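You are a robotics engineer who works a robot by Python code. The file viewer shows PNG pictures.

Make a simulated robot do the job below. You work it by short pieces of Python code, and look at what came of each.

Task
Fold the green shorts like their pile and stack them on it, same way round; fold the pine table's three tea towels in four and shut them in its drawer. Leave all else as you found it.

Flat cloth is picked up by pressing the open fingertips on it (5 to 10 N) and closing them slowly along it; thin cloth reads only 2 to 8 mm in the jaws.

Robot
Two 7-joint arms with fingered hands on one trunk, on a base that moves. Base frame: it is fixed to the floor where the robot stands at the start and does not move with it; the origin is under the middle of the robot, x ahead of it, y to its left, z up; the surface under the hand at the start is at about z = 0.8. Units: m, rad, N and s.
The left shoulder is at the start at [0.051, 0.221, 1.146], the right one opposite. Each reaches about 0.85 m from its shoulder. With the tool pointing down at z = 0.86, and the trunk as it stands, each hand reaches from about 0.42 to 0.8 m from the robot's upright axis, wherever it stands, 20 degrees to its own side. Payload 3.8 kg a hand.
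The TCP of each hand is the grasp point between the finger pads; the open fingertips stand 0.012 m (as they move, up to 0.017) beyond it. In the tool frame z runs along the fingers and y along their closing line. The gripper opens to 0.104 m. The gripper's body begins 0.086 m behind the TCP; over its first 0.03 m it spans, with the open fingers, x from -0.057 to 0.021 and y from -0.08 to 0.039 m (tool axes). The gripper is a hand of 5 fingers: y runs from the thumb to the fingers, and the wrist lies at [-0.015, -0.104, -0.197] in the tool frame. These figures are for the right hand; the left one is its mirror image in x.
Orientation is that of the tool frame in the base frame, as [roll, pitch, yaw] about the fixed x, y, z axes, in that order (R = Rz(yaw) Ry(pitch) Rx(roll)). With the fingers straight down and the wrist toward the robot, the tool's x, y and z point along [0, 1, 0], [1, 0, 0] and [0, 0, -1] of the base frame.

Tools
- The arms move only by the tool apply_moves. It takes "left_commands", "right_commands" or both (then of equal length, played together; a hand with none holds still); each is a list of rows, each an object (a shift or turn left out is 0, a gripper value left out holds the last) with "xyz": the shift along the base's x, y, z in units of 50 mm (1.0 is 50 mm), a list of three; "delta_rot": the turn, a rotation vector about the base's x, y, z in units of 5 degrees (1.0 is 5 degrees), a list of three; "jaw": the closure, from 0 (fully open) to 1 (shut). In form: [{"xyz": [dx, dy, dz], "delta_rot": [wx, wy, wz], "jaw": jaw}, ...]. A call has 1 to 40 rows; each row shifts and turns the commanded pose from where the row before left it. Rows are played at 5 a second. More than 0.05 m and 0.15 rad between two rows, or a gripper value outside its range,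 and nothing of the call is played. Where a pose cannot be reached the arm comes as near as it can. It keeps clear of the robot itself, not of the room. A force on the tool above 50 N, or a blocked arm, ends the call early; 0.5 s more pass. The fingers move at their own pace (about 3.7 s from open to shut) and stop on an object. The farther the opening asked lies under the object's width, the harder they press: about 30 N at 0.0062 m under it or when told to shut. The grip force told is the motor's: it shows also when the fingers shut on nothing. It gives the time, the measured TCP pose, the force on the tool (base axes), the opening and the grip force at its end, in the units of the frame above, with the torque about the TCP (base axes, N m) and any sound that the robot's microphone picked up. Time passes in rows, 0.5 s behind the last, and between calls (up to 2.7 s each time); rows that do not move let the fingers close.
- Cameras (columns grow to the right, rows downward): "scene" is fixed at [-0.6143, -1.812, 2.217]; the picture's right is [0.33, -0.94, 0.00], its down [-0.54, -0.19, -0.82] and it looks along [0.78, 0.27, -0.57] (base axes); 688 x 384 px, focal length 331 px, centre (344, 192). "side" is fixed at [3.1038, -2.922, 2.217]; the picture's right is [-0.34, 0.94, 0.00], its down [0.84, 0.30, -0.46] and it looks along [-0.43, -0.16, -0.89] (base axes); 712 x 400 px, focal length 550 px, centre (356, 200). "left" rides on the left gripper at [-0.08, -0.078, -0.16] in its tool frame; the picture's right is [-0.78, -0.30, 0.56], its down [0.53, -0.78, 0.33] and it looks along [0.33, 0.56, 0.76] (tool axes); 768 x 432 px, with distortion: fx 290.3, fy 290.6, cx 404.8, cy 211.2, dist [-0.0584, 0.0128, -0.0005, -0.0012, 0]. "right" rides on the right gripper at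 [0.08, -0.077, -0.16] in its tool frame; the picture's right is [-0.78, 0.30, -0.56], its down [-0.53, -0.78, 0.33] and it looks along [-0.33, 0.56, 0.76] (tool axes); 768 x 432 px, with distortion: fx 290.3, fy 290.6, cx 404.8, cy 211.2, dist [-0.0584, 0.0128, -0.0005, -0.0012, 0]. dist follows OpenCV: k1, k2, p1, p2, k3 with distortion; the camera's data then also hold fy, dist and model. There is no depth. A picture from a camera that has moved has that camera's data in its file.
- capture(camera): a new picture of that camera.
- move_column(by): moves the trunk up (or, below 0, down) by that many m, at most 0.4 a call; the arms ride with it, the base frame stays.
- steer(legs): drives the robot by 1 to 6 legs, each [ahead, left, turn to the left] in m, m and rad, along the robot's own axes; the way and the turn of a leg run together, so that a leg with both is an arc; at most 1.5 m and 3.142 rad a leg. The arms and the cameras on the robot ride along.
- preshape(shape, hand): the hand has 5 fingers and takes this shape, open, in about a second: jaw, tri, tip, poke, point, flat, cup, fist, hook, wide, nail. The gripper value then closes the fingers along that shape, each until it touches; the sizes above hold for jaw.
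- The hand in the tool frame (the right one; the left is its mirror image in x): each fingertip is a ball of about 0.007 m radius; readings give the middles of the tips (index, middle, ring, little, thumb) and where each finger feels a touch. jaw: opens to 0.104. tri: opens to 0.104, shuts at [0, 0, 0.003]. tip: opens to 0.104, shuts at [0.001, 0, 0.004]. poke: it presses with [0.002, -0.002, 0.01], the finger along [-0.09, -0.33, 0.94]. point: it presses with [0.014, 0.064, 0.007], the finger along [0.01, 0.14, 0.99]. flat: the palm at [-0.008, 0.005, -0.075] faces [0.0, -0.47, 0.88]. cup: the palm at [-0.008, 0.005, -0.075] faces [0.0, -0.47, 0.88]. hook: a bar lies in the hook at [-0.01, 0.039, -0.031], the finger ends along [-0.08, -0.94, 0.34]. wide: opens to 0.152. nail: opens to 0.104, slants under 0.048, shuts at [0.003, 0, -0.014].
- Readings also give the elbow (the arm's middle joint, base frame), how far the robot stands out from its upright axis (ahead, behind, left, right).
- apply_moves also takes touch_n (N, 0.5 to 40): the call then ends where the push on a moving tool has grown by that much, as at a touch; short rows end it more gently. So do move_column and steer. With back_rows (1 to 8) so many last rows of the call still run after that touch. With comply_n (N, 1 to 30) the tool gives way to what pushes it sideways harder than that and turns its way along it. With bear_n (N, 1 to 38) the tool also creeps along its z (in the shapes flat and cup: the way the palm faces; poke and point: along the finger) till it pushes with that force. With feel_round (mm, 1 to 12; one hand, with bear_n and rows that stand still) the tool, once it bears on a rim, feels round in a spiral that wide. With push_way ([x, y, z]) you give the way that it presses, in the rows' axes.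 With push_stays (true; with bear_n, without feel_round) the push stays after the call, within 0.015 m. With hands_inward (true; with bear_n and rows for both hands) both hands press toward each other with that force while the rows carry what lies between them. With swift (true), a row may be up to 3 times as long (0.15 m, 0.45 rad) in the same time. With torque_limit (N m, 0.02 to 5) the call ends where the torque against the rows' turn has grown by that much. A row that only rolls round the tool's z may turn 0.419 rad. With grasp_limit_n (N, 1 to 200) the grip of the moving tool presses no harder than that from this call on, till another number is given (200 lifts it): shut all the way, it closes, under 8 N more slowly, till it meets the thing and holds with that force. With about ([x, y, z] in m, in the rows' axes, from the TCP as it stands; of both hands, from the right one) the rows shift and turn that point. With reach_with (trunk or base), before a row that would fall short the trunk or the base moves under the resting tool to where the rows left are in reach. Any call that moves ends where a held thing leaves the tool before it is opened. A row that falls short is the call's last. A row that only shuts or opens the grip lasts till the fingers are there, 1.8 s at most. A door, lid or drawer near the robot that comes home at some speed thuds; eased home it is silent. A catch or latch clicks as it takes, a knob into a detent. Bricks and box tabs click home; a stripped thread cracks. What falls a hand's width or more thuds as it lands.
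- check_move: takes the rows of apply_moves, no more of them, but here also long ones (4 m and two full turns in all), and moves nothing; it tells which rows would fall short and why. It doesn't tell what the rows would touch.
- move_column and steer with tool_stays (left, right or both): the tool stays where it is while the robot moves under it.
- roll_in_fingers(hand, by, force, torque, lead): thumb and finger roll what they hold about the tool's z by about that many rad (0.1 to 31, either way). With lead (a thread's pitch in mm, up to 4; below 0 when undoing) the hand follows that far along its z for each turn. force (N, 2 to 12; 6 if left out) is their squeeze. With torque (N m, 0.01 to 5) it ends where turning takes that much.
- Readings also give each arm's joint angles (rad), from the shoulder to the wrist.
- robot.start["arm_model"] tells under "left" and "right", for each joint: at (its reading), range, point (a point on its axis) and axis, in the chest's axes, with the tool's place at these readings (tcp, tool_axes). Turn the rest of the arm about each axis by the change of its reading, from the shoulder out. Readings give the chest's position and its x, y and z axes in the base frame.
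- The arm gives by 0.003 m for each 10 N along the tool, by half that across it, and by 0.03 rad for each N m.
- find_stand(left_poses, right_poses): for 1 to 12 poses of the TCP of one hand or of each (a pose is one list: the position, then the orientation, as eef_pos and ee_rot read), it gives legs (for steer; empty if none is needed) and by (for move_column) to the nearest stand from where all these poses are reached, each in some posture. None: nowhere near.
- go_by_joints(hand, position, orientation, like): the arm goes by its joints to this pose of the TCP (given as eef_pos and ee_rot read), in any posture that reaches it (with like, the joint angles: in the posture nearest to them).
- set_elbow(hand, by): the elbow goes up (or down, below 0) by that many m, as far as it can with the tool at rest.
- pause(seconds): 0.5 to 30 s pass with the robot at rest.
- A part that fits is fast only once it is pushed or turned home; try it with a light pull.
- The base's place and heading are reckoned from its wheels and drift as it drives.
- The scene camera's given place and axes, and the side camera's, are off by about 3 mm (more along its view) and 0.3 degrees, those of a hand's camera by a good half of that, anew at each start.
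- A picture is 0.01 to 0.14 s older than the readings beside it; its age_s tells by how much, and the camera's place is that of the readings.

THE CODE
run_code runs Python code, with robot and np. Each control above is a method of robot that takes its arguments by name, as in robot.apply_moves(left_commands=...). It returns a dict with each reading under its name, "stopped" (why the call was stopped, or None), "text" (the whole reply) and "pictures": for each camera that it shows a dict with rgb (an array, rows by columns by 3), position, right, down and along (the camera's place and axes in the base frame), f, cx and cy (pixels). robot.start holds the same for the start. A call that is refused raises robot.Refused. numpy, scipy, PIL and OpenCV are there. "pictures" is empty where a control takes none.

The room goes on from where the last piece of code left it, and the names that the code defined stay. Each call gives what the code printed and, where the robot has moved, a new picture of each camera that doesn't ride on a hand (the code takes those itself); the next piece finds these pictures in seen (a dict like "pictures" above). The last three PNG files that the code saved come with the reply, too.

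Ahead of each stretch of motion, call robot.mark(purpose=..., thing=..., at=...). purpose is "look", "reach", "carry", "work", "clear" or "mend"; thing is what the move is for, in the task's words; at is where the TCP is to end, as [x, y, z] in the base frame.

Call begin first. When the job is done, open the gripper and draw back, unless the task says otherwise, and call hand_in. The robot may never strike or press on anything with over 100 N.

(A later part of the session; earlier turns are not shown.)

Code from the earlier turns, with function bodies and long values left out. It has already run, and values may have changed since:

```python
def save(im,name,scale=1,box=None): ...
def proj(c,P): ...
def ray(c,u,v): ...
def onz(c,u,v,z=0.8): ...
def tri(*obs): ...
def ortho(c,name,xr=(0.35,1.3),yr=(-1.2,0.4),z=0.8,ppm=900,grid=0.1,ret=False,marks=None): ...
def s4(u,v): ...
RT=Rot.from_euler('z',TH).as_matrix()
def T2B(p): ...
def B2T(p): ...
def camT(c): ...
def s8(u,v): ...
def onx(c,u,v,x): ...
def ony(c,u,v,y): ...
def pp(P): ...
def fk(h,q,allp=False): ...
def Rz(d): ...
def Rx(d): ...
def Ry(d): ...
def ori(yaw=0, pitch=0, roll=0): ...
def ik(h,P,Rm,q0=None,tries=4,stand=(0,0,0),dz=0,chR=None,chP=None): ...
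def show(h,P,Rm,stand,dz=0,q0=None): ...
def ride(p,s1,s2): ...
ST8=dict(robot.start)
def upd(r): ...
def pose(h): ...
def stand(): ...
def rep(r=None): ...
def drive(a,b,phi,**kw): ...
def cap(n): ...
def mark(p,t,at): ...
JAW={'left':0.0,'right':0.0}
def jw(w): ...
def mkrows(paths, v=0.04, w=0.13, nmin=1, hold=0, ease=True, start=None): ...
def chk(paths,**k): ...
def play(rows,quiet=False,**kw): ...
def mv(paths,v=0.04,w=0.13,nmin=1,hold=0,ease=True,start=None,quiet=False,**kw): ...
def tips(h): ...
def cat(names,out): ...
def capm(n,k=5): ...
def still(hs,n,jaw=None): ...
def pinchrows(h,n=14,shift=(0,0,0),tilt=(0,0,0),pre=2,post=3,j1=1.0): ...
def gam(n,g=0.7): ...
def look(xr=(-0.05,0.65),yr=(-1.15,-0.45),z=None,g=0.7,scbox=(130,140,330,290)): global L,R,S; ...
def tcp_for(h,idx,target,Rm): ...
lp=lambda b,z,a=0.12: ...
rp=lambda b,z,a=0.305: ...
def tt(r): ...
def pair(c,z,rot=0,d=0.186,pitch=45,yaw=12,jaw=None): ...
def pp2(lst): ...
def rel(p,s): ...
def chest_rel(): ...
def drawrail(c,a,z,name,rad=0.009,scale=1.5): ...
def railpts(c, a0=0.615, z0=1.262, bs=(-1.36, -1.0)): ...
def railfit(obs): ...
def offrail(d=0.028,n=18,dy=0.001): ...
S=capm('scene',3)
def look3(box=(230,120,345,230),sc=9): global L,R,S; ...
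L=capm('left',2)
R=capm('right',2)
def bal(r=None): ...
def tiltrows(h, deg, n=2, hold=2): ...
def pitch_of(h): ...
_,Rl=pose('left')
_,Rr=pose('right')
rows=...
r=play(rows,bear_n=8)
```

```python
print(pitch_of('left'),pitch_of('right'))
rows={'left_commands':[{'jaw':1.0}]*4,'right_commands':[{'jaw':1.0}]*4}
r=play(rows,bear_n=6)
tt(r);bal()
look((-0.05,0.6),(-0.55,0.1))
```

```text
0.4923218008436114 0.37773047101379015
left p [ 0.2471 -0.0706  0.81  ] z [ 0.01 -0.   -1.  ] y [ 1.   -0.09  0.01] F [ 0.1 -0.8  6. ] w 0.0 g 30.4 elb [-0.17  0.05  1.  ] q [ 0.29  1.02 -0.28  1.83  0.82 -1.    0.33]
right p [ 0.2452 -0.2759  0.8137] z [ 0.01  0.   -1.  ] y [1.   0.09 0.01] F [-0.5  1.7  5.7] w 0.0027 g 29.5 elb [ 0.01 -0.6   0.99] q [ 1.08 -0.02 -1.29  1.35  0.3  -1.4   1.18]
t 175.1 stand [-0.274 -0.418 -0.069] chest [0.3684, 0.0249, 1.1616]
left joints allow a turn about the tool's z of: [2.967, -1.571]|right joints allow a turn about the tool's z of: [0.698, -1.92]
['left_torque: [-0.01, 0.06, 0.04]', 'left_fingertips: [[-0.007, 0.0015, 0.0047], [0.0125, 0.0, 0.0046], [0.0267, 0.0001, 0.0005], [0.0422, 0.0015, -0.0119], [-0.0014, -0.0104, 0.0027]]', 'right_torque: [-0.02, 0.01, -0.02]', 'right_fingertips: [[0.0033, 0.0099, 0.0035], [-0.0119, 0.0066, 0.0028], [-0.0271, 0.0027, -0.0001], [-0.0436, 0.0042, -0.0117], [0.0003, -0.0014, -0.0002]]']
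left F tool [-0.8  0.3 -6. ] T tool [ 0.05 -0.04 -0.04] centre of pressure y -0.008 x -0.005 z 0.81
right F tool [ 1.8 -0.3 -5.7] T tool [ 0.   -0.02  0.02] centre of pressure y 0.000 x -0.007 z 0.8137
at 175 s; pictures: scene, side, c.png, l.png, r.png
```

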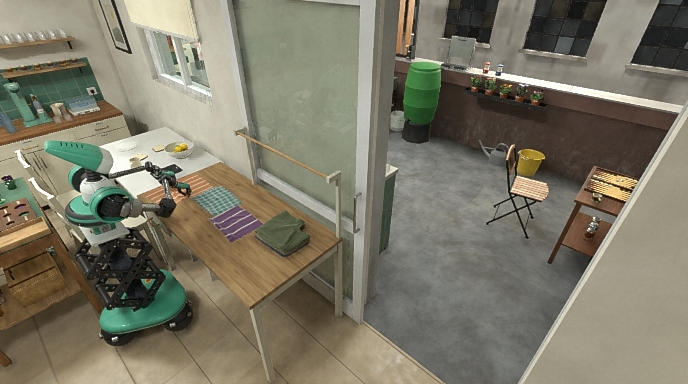

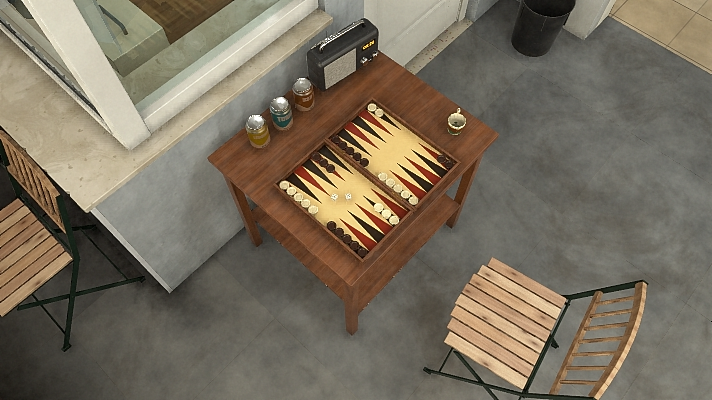

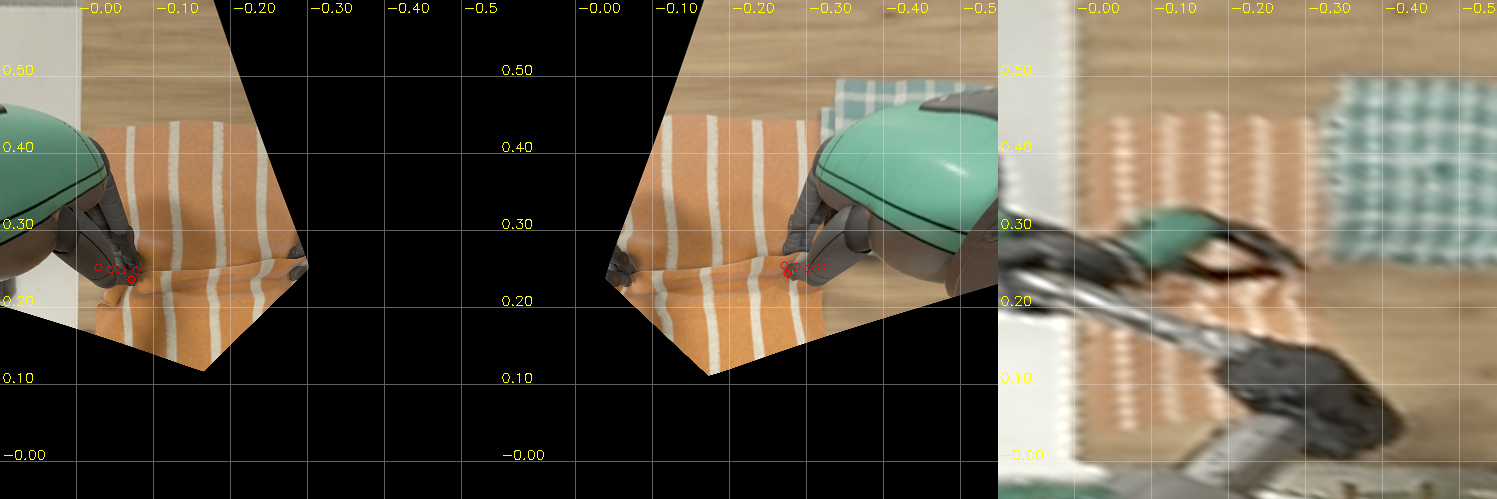

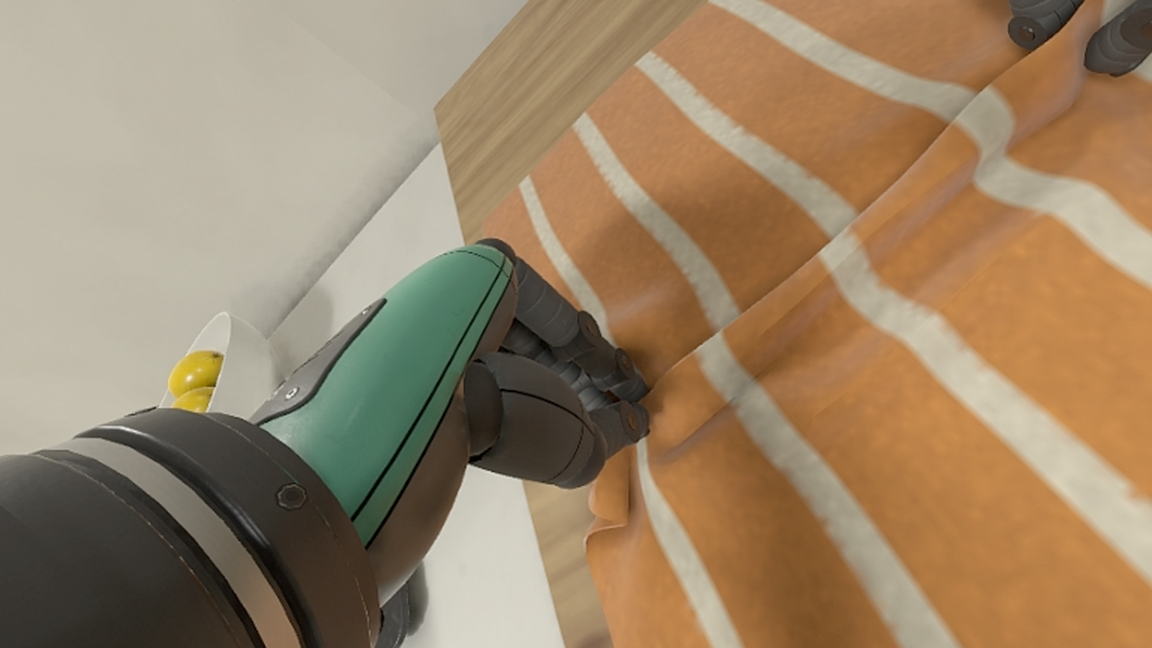

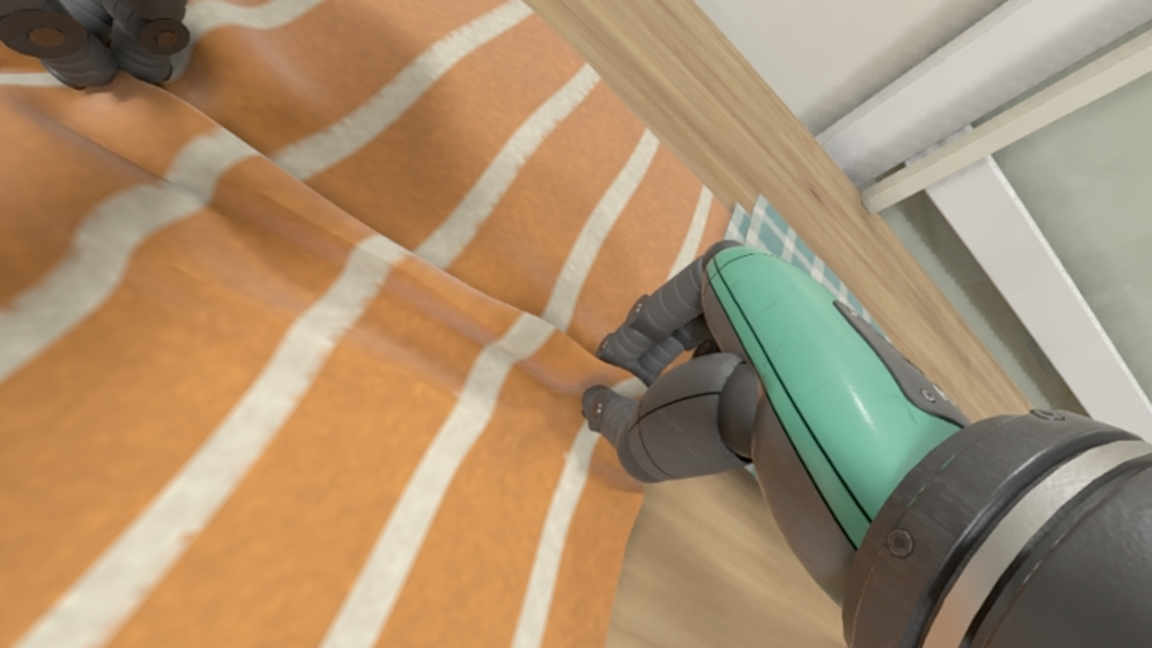

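```python
mark('mend','orange tea towel',[0.245,-0.072,0.812])
P={'left':[([0.247,-0.071,0.835],None,1.0),([0.243,-0.072,0.85],ori(-5,0),jw(0.05))],'right':[([0.245,-0.277,0.828],None,None),([0.245,-0.277,0.835],None,None)]}
r=mv(P,v=[0.012,0.002],hold=1)
look((-0.05,0.6),(-0.55,0.1))
```

```text
left p [ 0.2434 -0.0712  0.8462] z [-0.01  0.   -1.  ] y [ 1.   -0.09 -0.01] F [-0.2 -0.1  0. ] w 0.0476 g 0.1 elb [-0.17  0.06  1.02] q [ 0.32  1.07 -0.24  1.89  0.88 -1.09  0.35]
right p [ 0.2466 -0.2779  0.8305] z [ 0.01  0.   -1.  ] y [1.   0.09 0.01] F [ 0.2  0.3 -0.1] w 0.0 g 29.8 elb [ 0.02 -0.61  1.  ] q [ 1.1  -0.02 -1.27  1.38  0.32 -1.44  1.16]
t 178.3 stand [-0.274 -0.418 -0.069] chest [0.3698, 0.025, 1.1616]
left joints allow a turn about the tool's z of: [3.142, -1.396]|right joints allow a turn about the tool's z of: [0.873, -1.92]
at 178 s; pictures: scene, side, c.png, l.png, r.png
```

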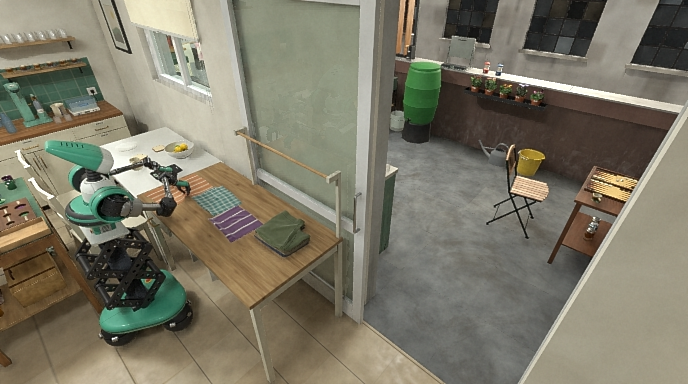

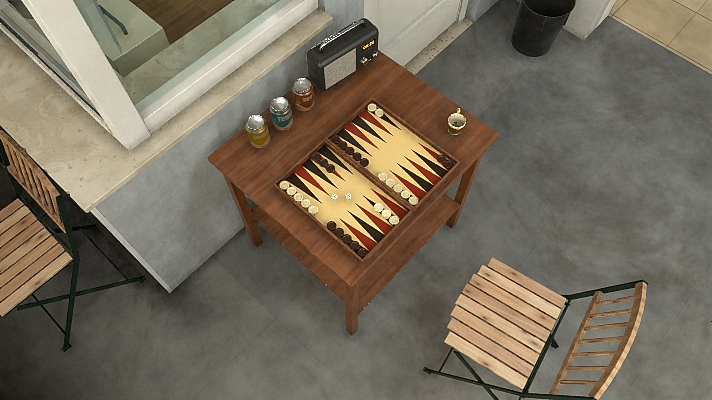

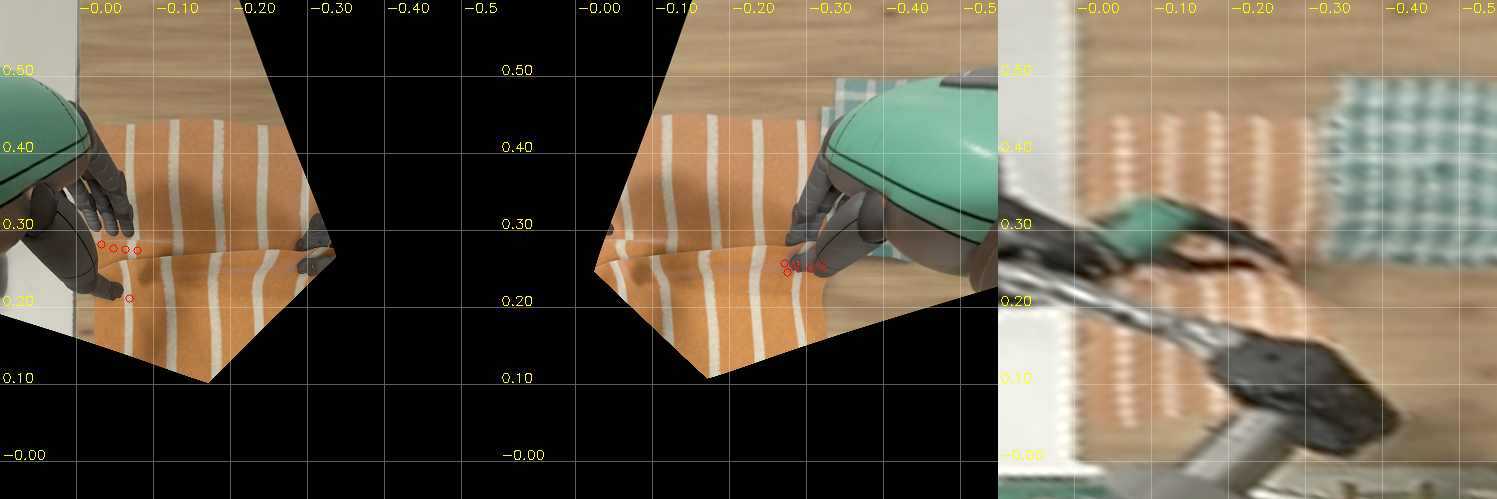

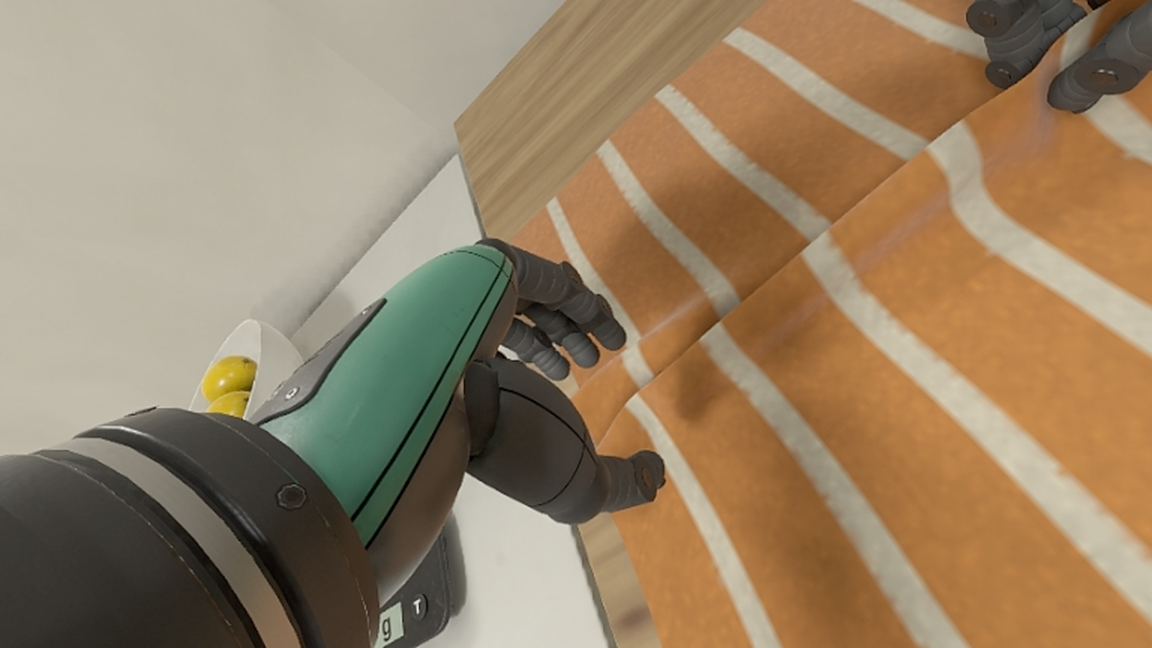

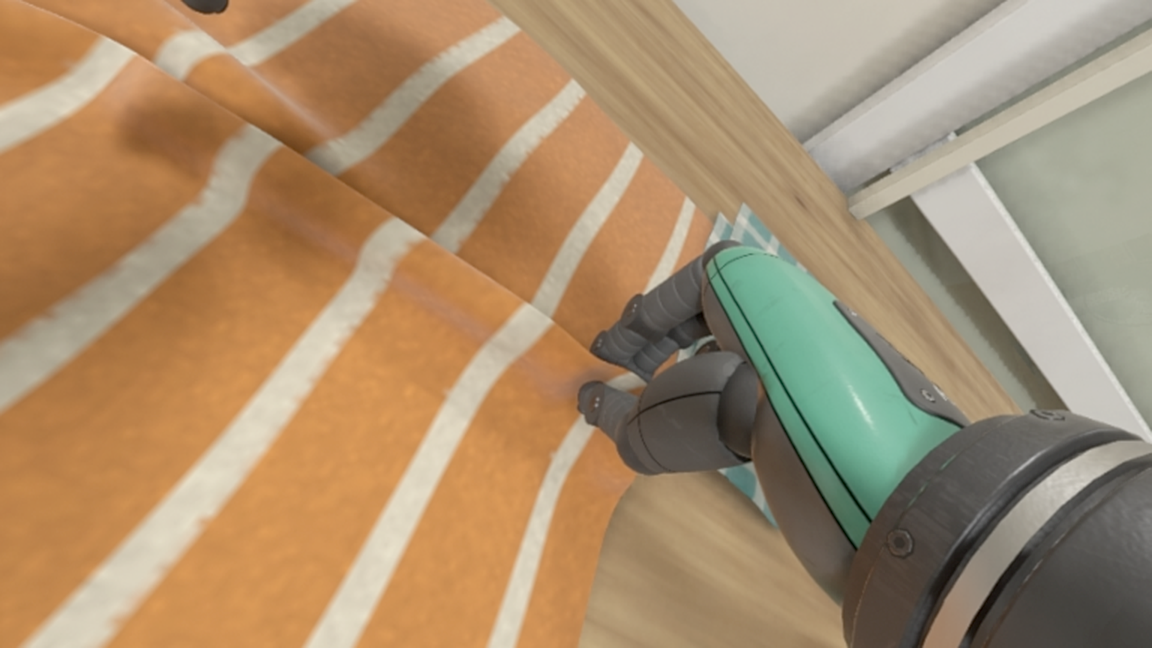

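```python
r=mv({'left':[([0.243,-0.07,0.8125],ori(-5,0),None)]},v=0.02,quiet=True)
r=play({'left_commands':[{'jaw':JAW['left']}]*2+[{'jaw':1.0}]*2},bear_n=4)
tt(r);bal()
look((-0.05,0.6),(-0.55,0.1))
```

```text
left joints allow a turn about the tool's z of: [2.967, -1.571]
left p [ 0.2428 -0.0709  0.8095] z [ 0.   -0.01 -1.  ] y [ 1.   -0.08  0.  ] F [-0.2 -0.5  3.2] w 0.0 g 29.8 elb [-0.18  0.05  1.01] q [ 0.27  1.03 -0.27  1.84  0.82 -1.    0.35]
right p [ 0.2464 -0.2781  0.8306] z [ 0.01  0.   -1.  ] y [1.   0.09 0.01] F [ 0.4  0.2 -0.2] w 0.0 g 30.0 elb [ 0.02 -0.61  1.  ] q [ 1.1  -0.02 -1.27  1.38  0.32 -1.44  1.16]
t 182.7 stand [-0.274 -0.418 -0.069] chest [0.3693, 0.0249, 1.1616]
left joints allow a turn about the tool's z of: [2.967, -1.571]
['left_torque: [0.01, 0.0, 0.01]', 'left_fingertips: [[-0.007, 0.0051, 0.0044], [0.0118, 0.0017, 0.0029], [0.0271, 0.0002, 0.0006], [0.0425, 0.0021, -0.0128], [-0.0003, -0.0059, 0.0031]]', 'right_torque: [0.01, 0.03, -0.01]', 'right_fingertips: [[0.0052, 0.0114, 0.0048], [-0.0098, 0.0053, 0.0042], [-0.0269, 0.0013, -0.0002], [-0.0429, 0.003, -0.0119], [0.0025, -0.0003, 0.0011]]']
left F tool [-0.6 -0.2 -3.2] T tool [ 0.    0.01 -0.01] centre of pressure y -0.001 x 0.005 z 0.8095
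right F tool [0.1 0.4 0.2] T tool [0.03 0.   0.01] centre of pressure y nan x nan z 0.8306
at 183 s; pictures: scene, side, c.png, l.png, r.png
```

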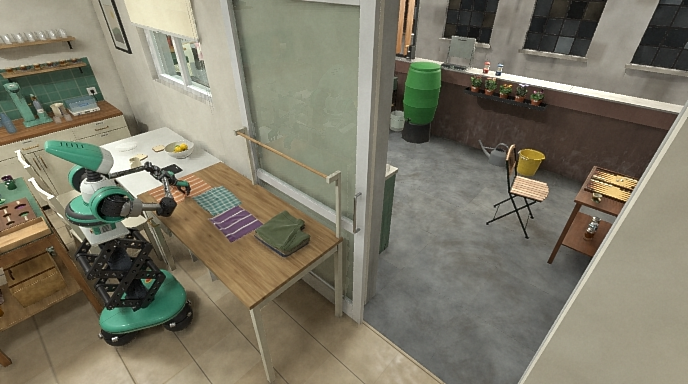

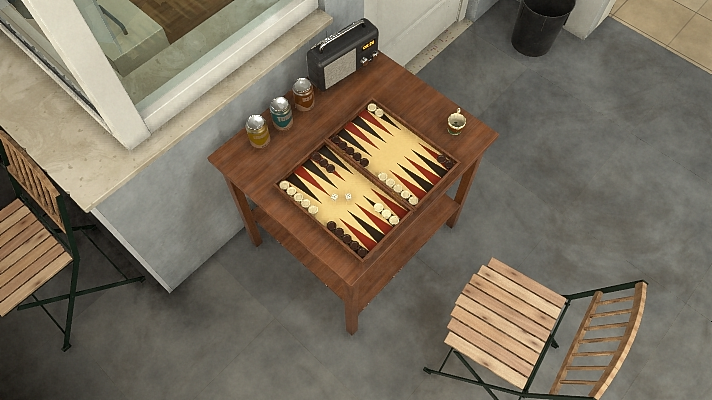

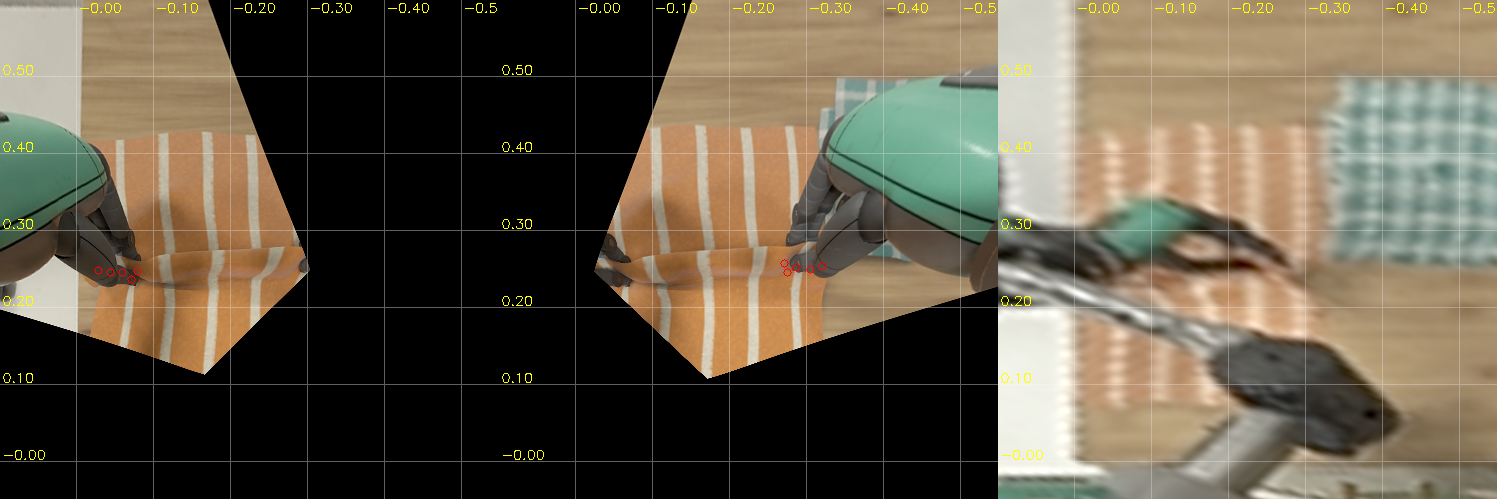

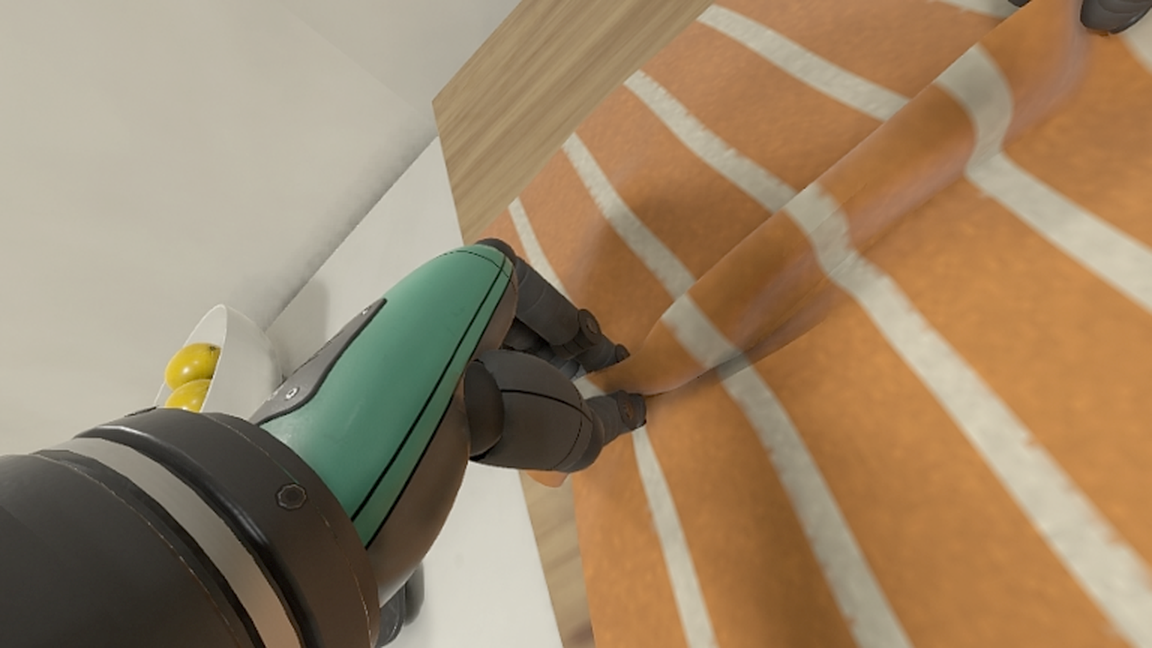

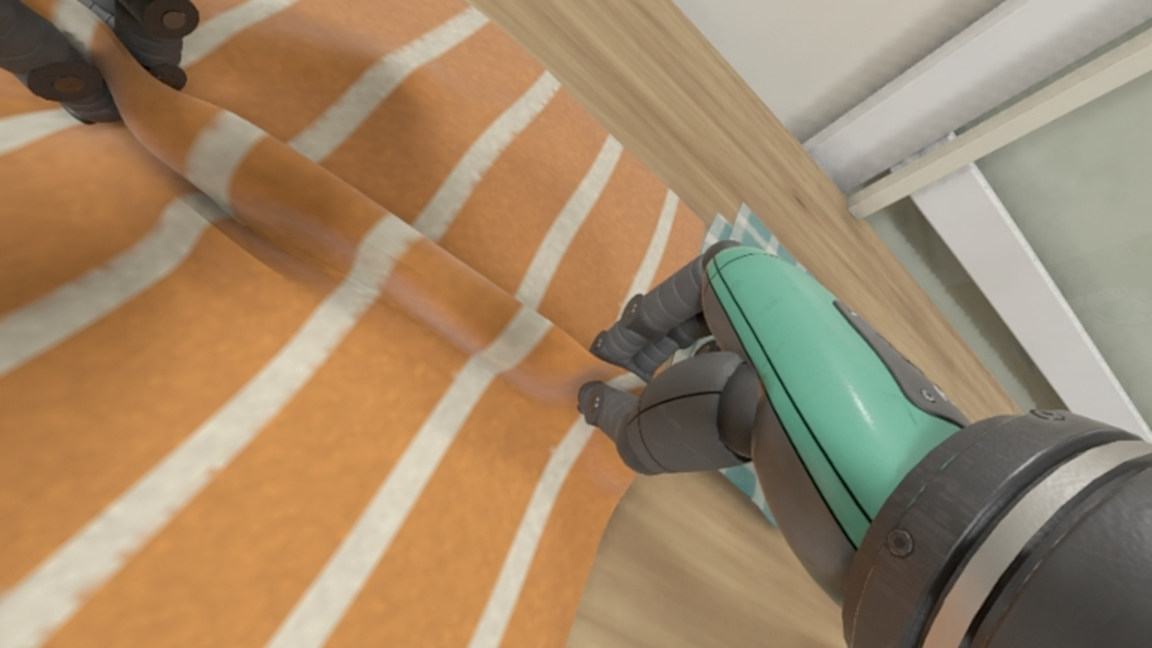

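```python
mark('carry','orange tea towel',[0.04,-0.58,0.822])
P={'left':[([0.244,-0.072,0.90],ori(-5,3),None),([0.25,-0.085,1.035],ori(-4,22),None)],'right':[([0.246,-0.279,0.915],ori(5,3),None),([0.25,-0.292,1.05],ori(4,22),None)]}
r=mv(P,v=0.025,grasp_limit_n=22)
tt(r)
look3((140,140,270,240),8)
print('cart leg',onz(S,100,322,0),onz(S,8,365,0))
def ev(st,poses,dz=0):
    bad=[];qs={'left':None,'right':None}
    for n,h,p,Rm in poses:
        q,e,el,wr=ik(h,p,Rm,stand=st,dz=dz,q0=qs[h],tries=3)
        if e[0]>0.002 or e[1]>0.02 or q[3]<0.45: bad.append((n,h[0],round(e[0],3),round(q[3],2)))
        else: qs[h]=q
    print(st,dz,bad)
poses=[]
for w,n in((pair((0.27,-0.47),1.02,0,d=0.21,pitch=35,yaw=4),'lay0'),(pair((0.04,-0.47),0.82,0,d=0.21,pitch=45,yaw=4),'lay1')):
    poses+=[(n,'left',w[0][0],w[0][1]),(n,'right',w[1][0],w[1][1])]
poses+=[('pinch','left',[0.055,-0.47,0.812],ori(-85)),('pinch','right',[0.205,-0.47,0.812],ori(85))]
for b,z in((-0.12,0.80),(-0.26,0.67),(-0.40,0.67)):
    poses+=[('dr%.2f'%b,'left',[-0.225,b,z],ori(-85)),('dr%.2f'%b,'right',[-0.075,b,z],ori(85))]
poses+=[('h0','left',[-0.04,-0.275,0.70],ori(0,60)),('h1','left',[-0.34,-0.275,0.70],ori(0,60))]
for st in [(-0.47,-0.60,25),(-0.47,-0.55,20),(-0.50,-0.50,20),(-0.53,-0.42,15),(-0.42,-0.66,25)]:
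    ev(st,poses)
```

```text
left p [ 0.2495 -0.0845  1.0334] z [ 0.37 -0.02 -0.93] y [ 0.93 -0.07  0.37] F [-0.  -0.4 -0.1] w 0.0 g 22.3 elb [-0.19  0.08  1.05] q [ 0.17  1.18  0.2   2.2   0.9  -1.06  0.51]
right p [ 0.2495 -0.2917  1.0509] z [ 0.37  0.03 -0.93] y [0.93 0.07 0.37] F [ 0.3  0.2 -0.5] w 0.0 g 22.2 elb [ 0.05 -0.62  1.07] q [ 1.36  0.03 -1.17  1.74  0.22 -1.73  1.17]
t 185.3 stand [-0.274 -0.418 -0.069] chest [0.3699, 0.0249, 1.1612]
left joints allow a turn about the tool's z of: [3.491, -1.222]|right joints allow a turn about the tool's z of: [0.524, -2.967]
['left_torque: [0.03, 0.0, 0.04]', 'left_fingertips: [[-0.0065, 0.0054, 0.0052], [0.0105, 0.0028, 0.0044], [0.0271, 0.0002, 0.0006], [0.0425, 0.0021, -0.0128], [-0.0024, -0.0053, 0.0029]]', 'right_torque: [-0.01, 0.03, -0.03]', 'right_fingertips: [[0.0019, 0.0112, 0.0056], [-0.0112, 0.0046, 0.004], [-0.0269, 0.0013, -0.0002], [-0.0433, 0.0014, -0.0115], [0.0012, -0.0012, 0.0003]]']
cart leg [-0.5779 -0.1317  0.    ] [-1.1008 -0.0392  0.    ]
(-0.47, -0.6, 25) 0 [('dr-0.12', 'r', np.float64(0.014), np.float64(0.58))]
(-0.47, -0.55, 20) 0 []
(-0.5, -0.5, 20) 0 [('pinch', 'r', np.float64(0.0), np.float64(0.38))]
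(-0.53, -0.42, 15) 0 [('lay0', 'l', np.float64(0.008), np.float64(0.26)), ('pinch', 'l', np.float64(0.01), np.float64(0.32)), ('pinch', 'r', np.float64(0.016), np.float64(0.19))]
(-0.42, -0.66, 25) 0 [('dr-0.12', 'r', np.float64(0.046), np.float64(0.73))]
at 186 s; pictures: scene, side, l.png, r.png, a.png
```

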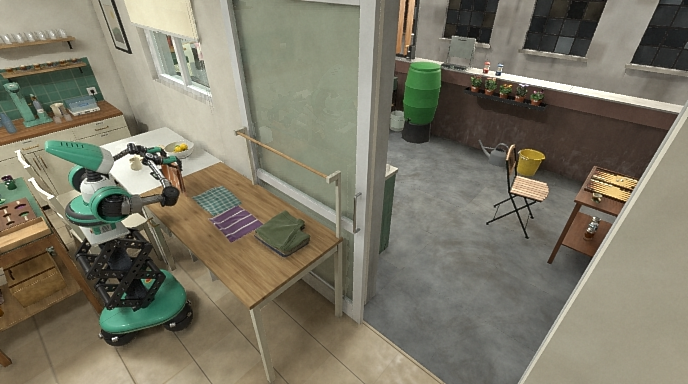

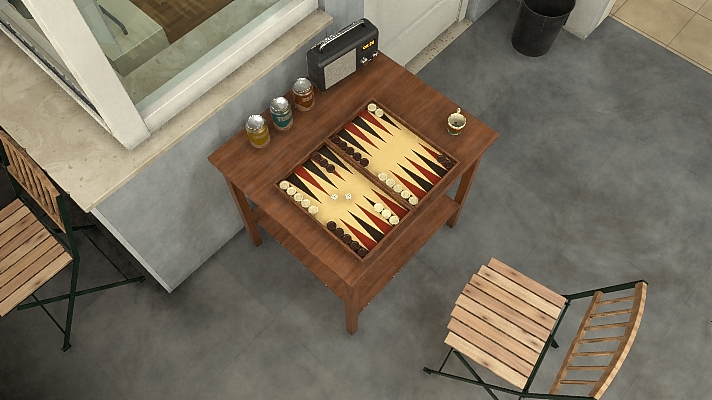

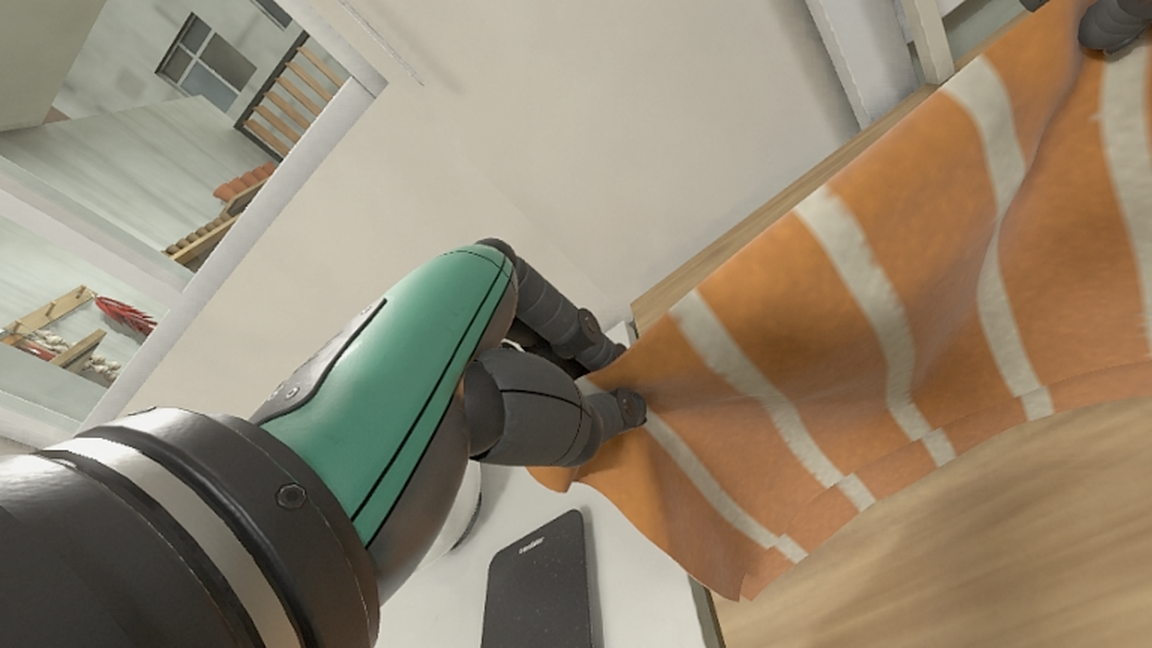

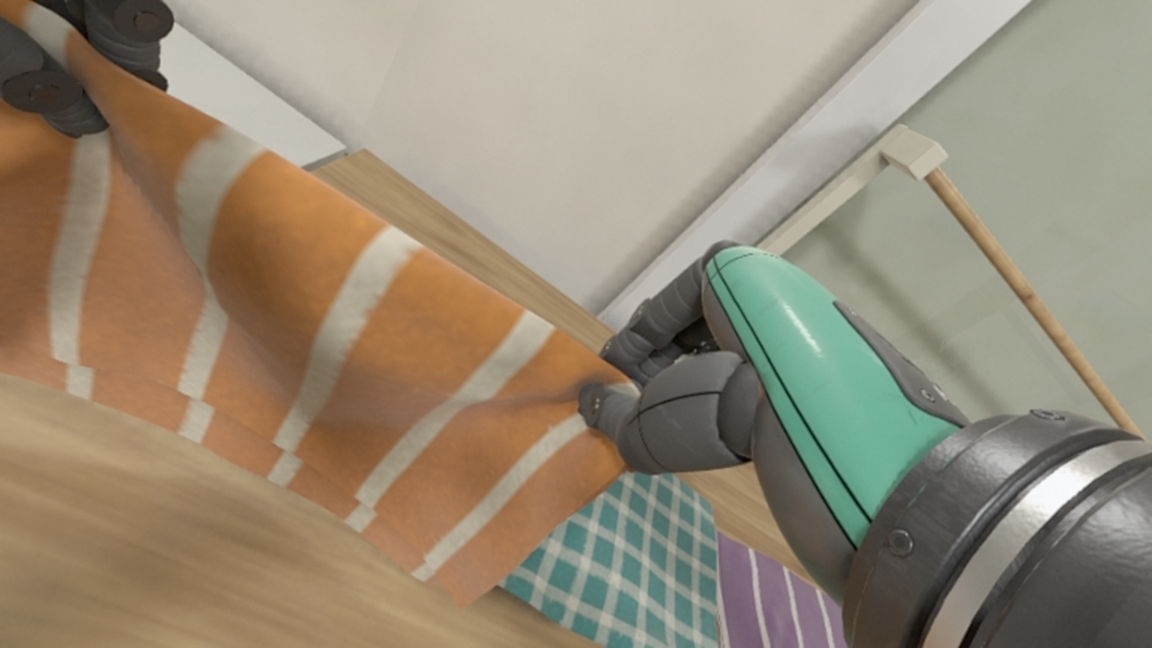

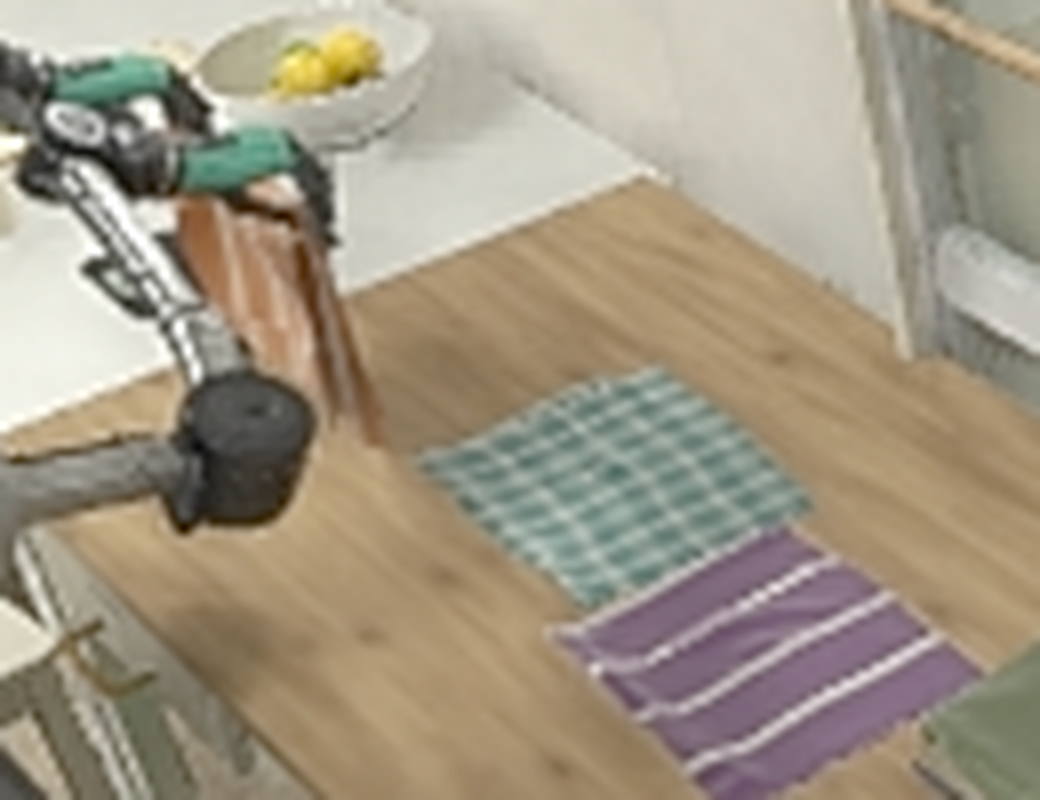

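```python
for a,b in [((770,540),(65,358)),((838,480),(190,393)),((920,433),(283,443)),((1025,393),(365,500)),((800,557),(78,397)),((868,503),(192,440)),((945,462),(278,483)),((1042,417),(357,527))]:
    p,e=tri((L,a[0]/1.5,a[1]/1.5),(R,b[0]/1.5,b[1]/1.5)); print(np.round(p,3),round(e[0],3))
Sold=seen['scene']
save(S,'b.png',5,(0,150,200,384))
print([k for k in globals() if k.startswith('S') and isinstance(globals()[k],dict) and 'rgb' in globals()[k]])
```

```text
[ 0.233 -0.084  0.889] 0.0
[ 0.243 -0.135  0.897] 0.001
[ 0.248 -0.186  0.888] 0.0
[ 0.249 -0.244  0.869] 0.001
[ 0.235 -0.086  0.85 ] 0.001
[ 0.248 -0.139  0.839] 0.001
[ 0.254 -0.193  0.826] 0.001
[ 0.251 -0.252  0.827] 0.0
['S', 'S0', 'Sm', 'ST', 'Sold']
at 186 s; pictures: b.png
```

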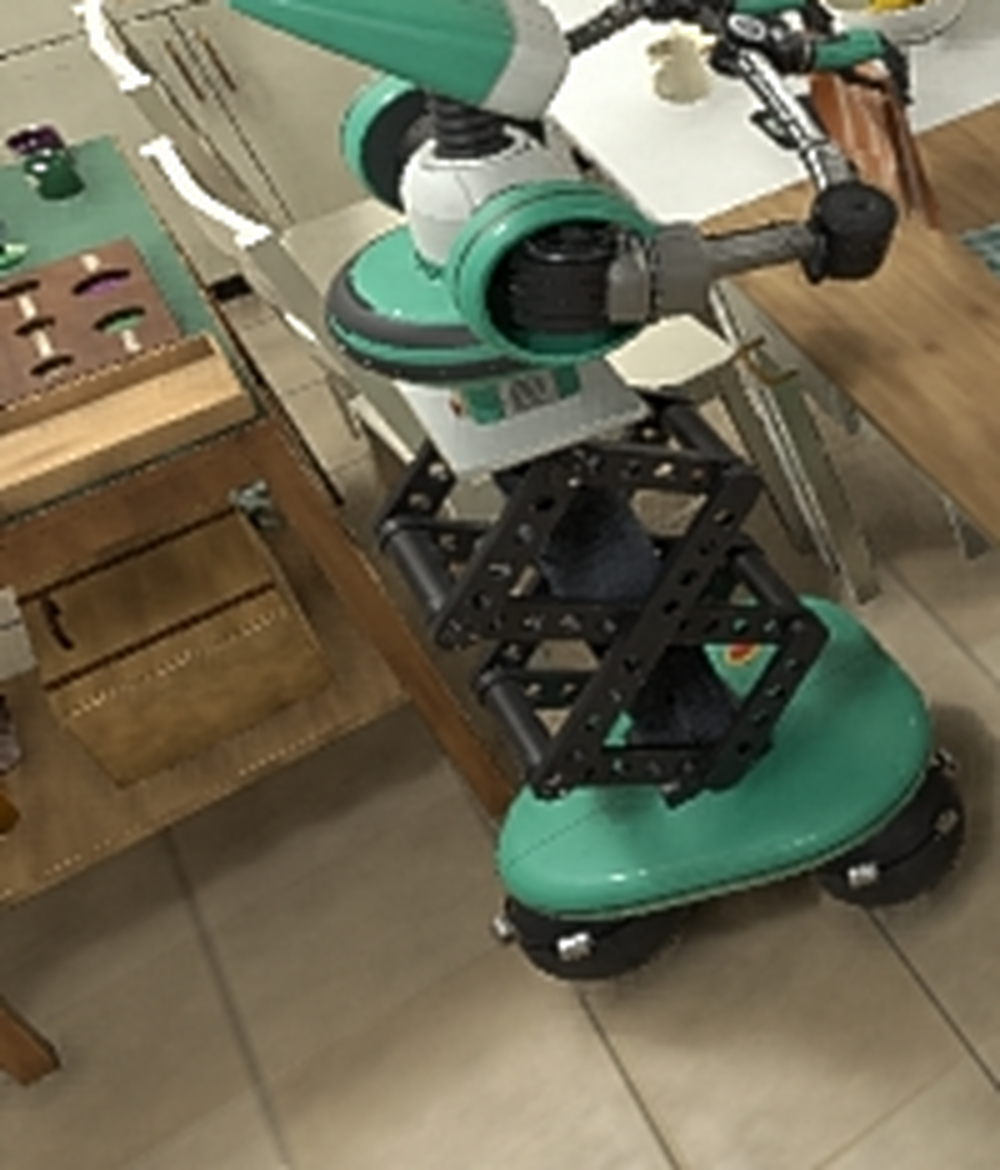

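```python
print('cart top corner',ony(S,54,232,-0.14),onx(S,54,232,-0.575))
L=capm('left',3);R=capm('right',3);S=capm('scene',6)
save(L,'l.png',3,(340,150,768,432));gam('l.png',0.8)
save(R,'r.png',3,(0,150,450,432));gam('r.png',0.8)
save(S,'a.png',20,(155,150,205,205));gam('a.png',0.7)
for uv in((345,425),(380,445)): print(ony(S,140+uv[0]/8-.5,140+uv[1]/8-.5,-0.335))
```

```text
cart top corner [-0.5125 -0.14    0.8584] [-0.575   2.0501 -0.406 ]
[ 0.2126 -0.335   0.8731]
[ 0.2356 -0.335   0.8394]
at 188 s; pictures: l.png, r.png, a.png
```

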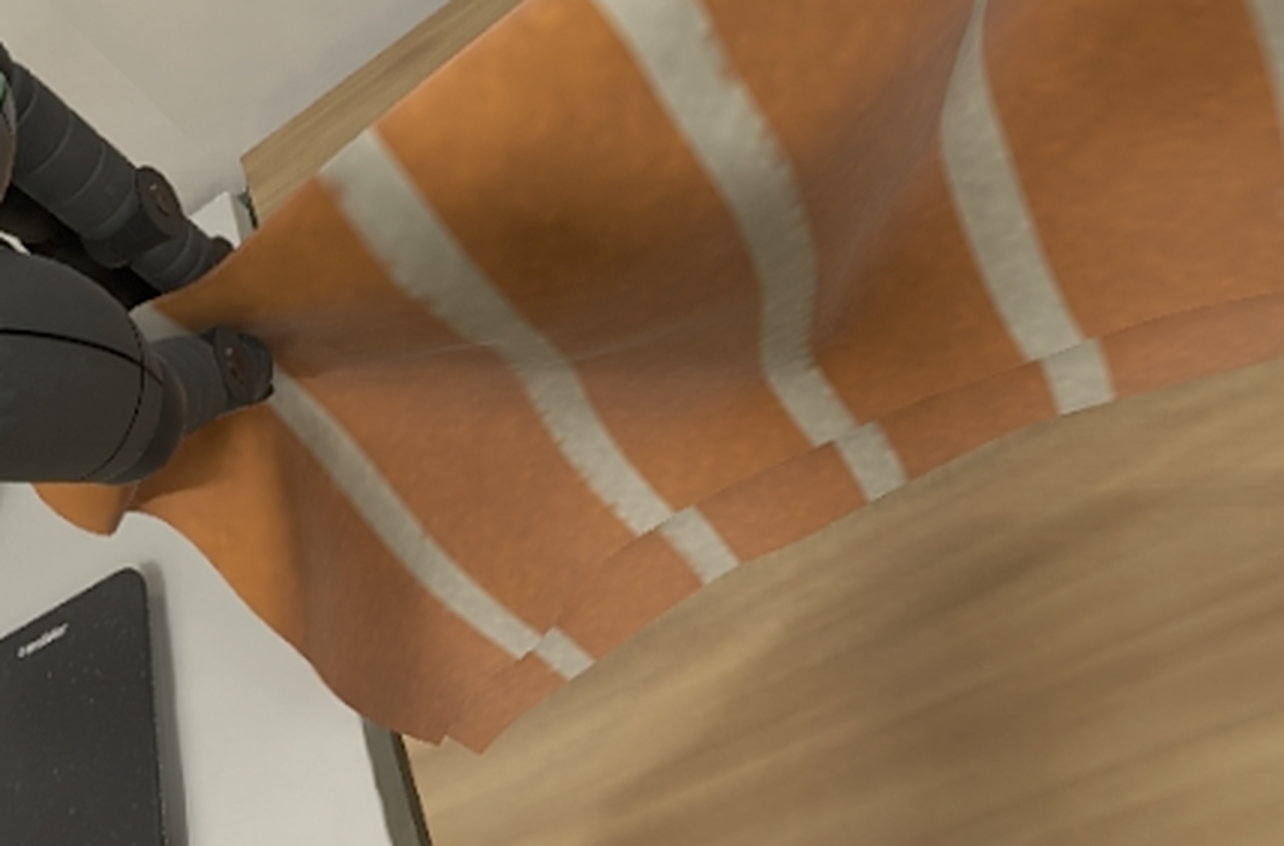

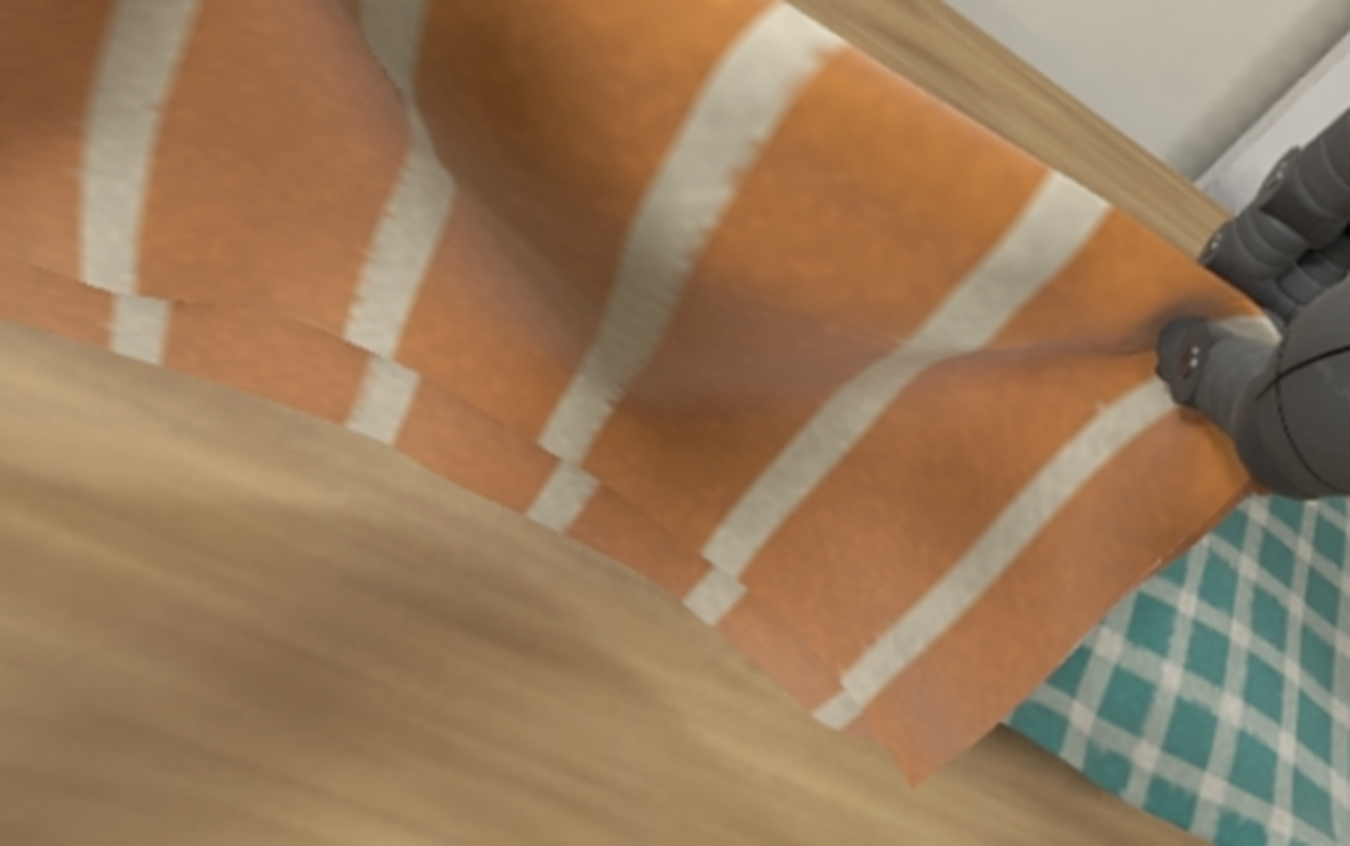

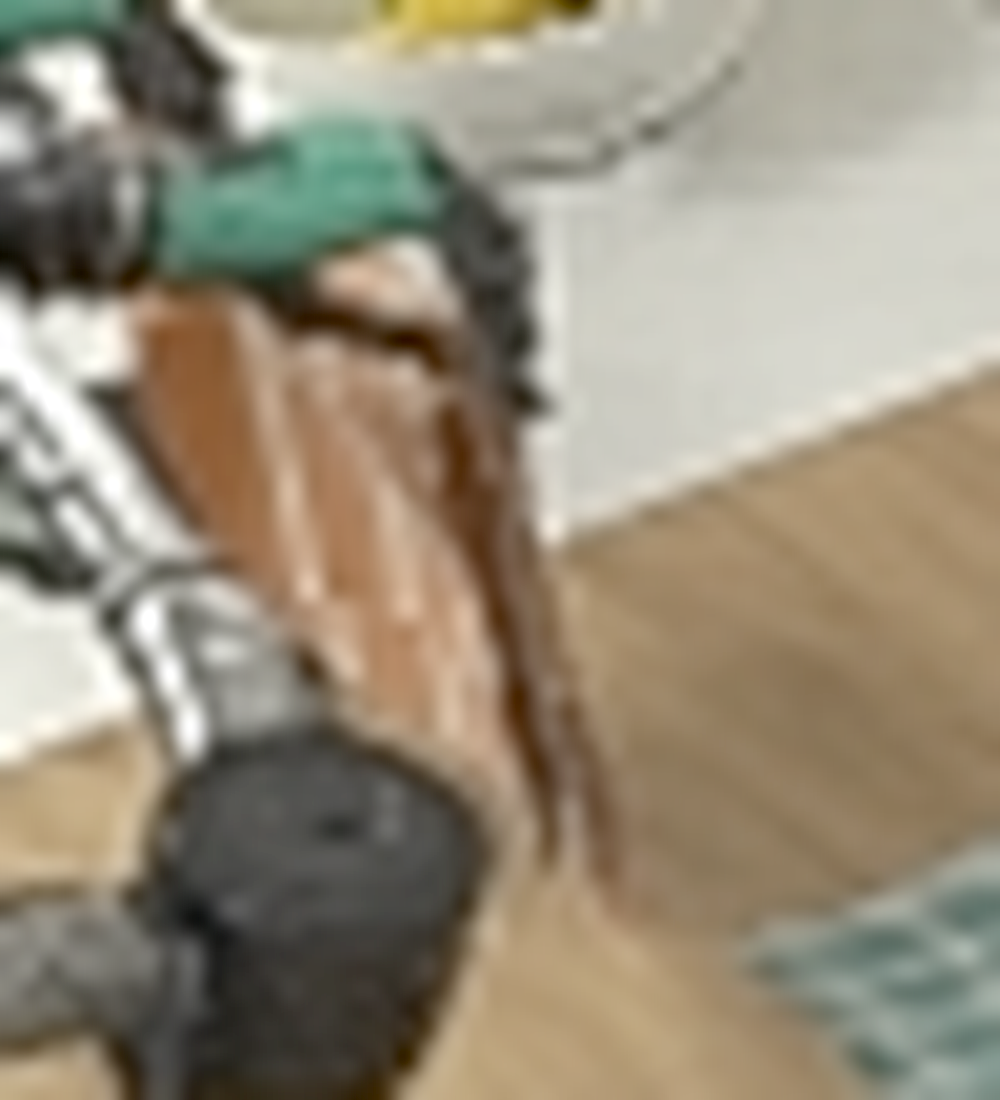

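```python
import inspect
print(stand())
print(pose('left')[0], pose('right')[0])
S=cap('scene'); L=cap('left'); R=cap('right')
save(S,'s.png',2); save(L,'l.png',1.5); save(R,'r.png',1.5)
```

```text
[-0.2744 -0.4181 -0.0694]
[ 0.2495 -0.0845  1.0334] [ 0.2495 -0.2917  1.0509]
at 188 s; pictures: s.png, l.png, r.png
```

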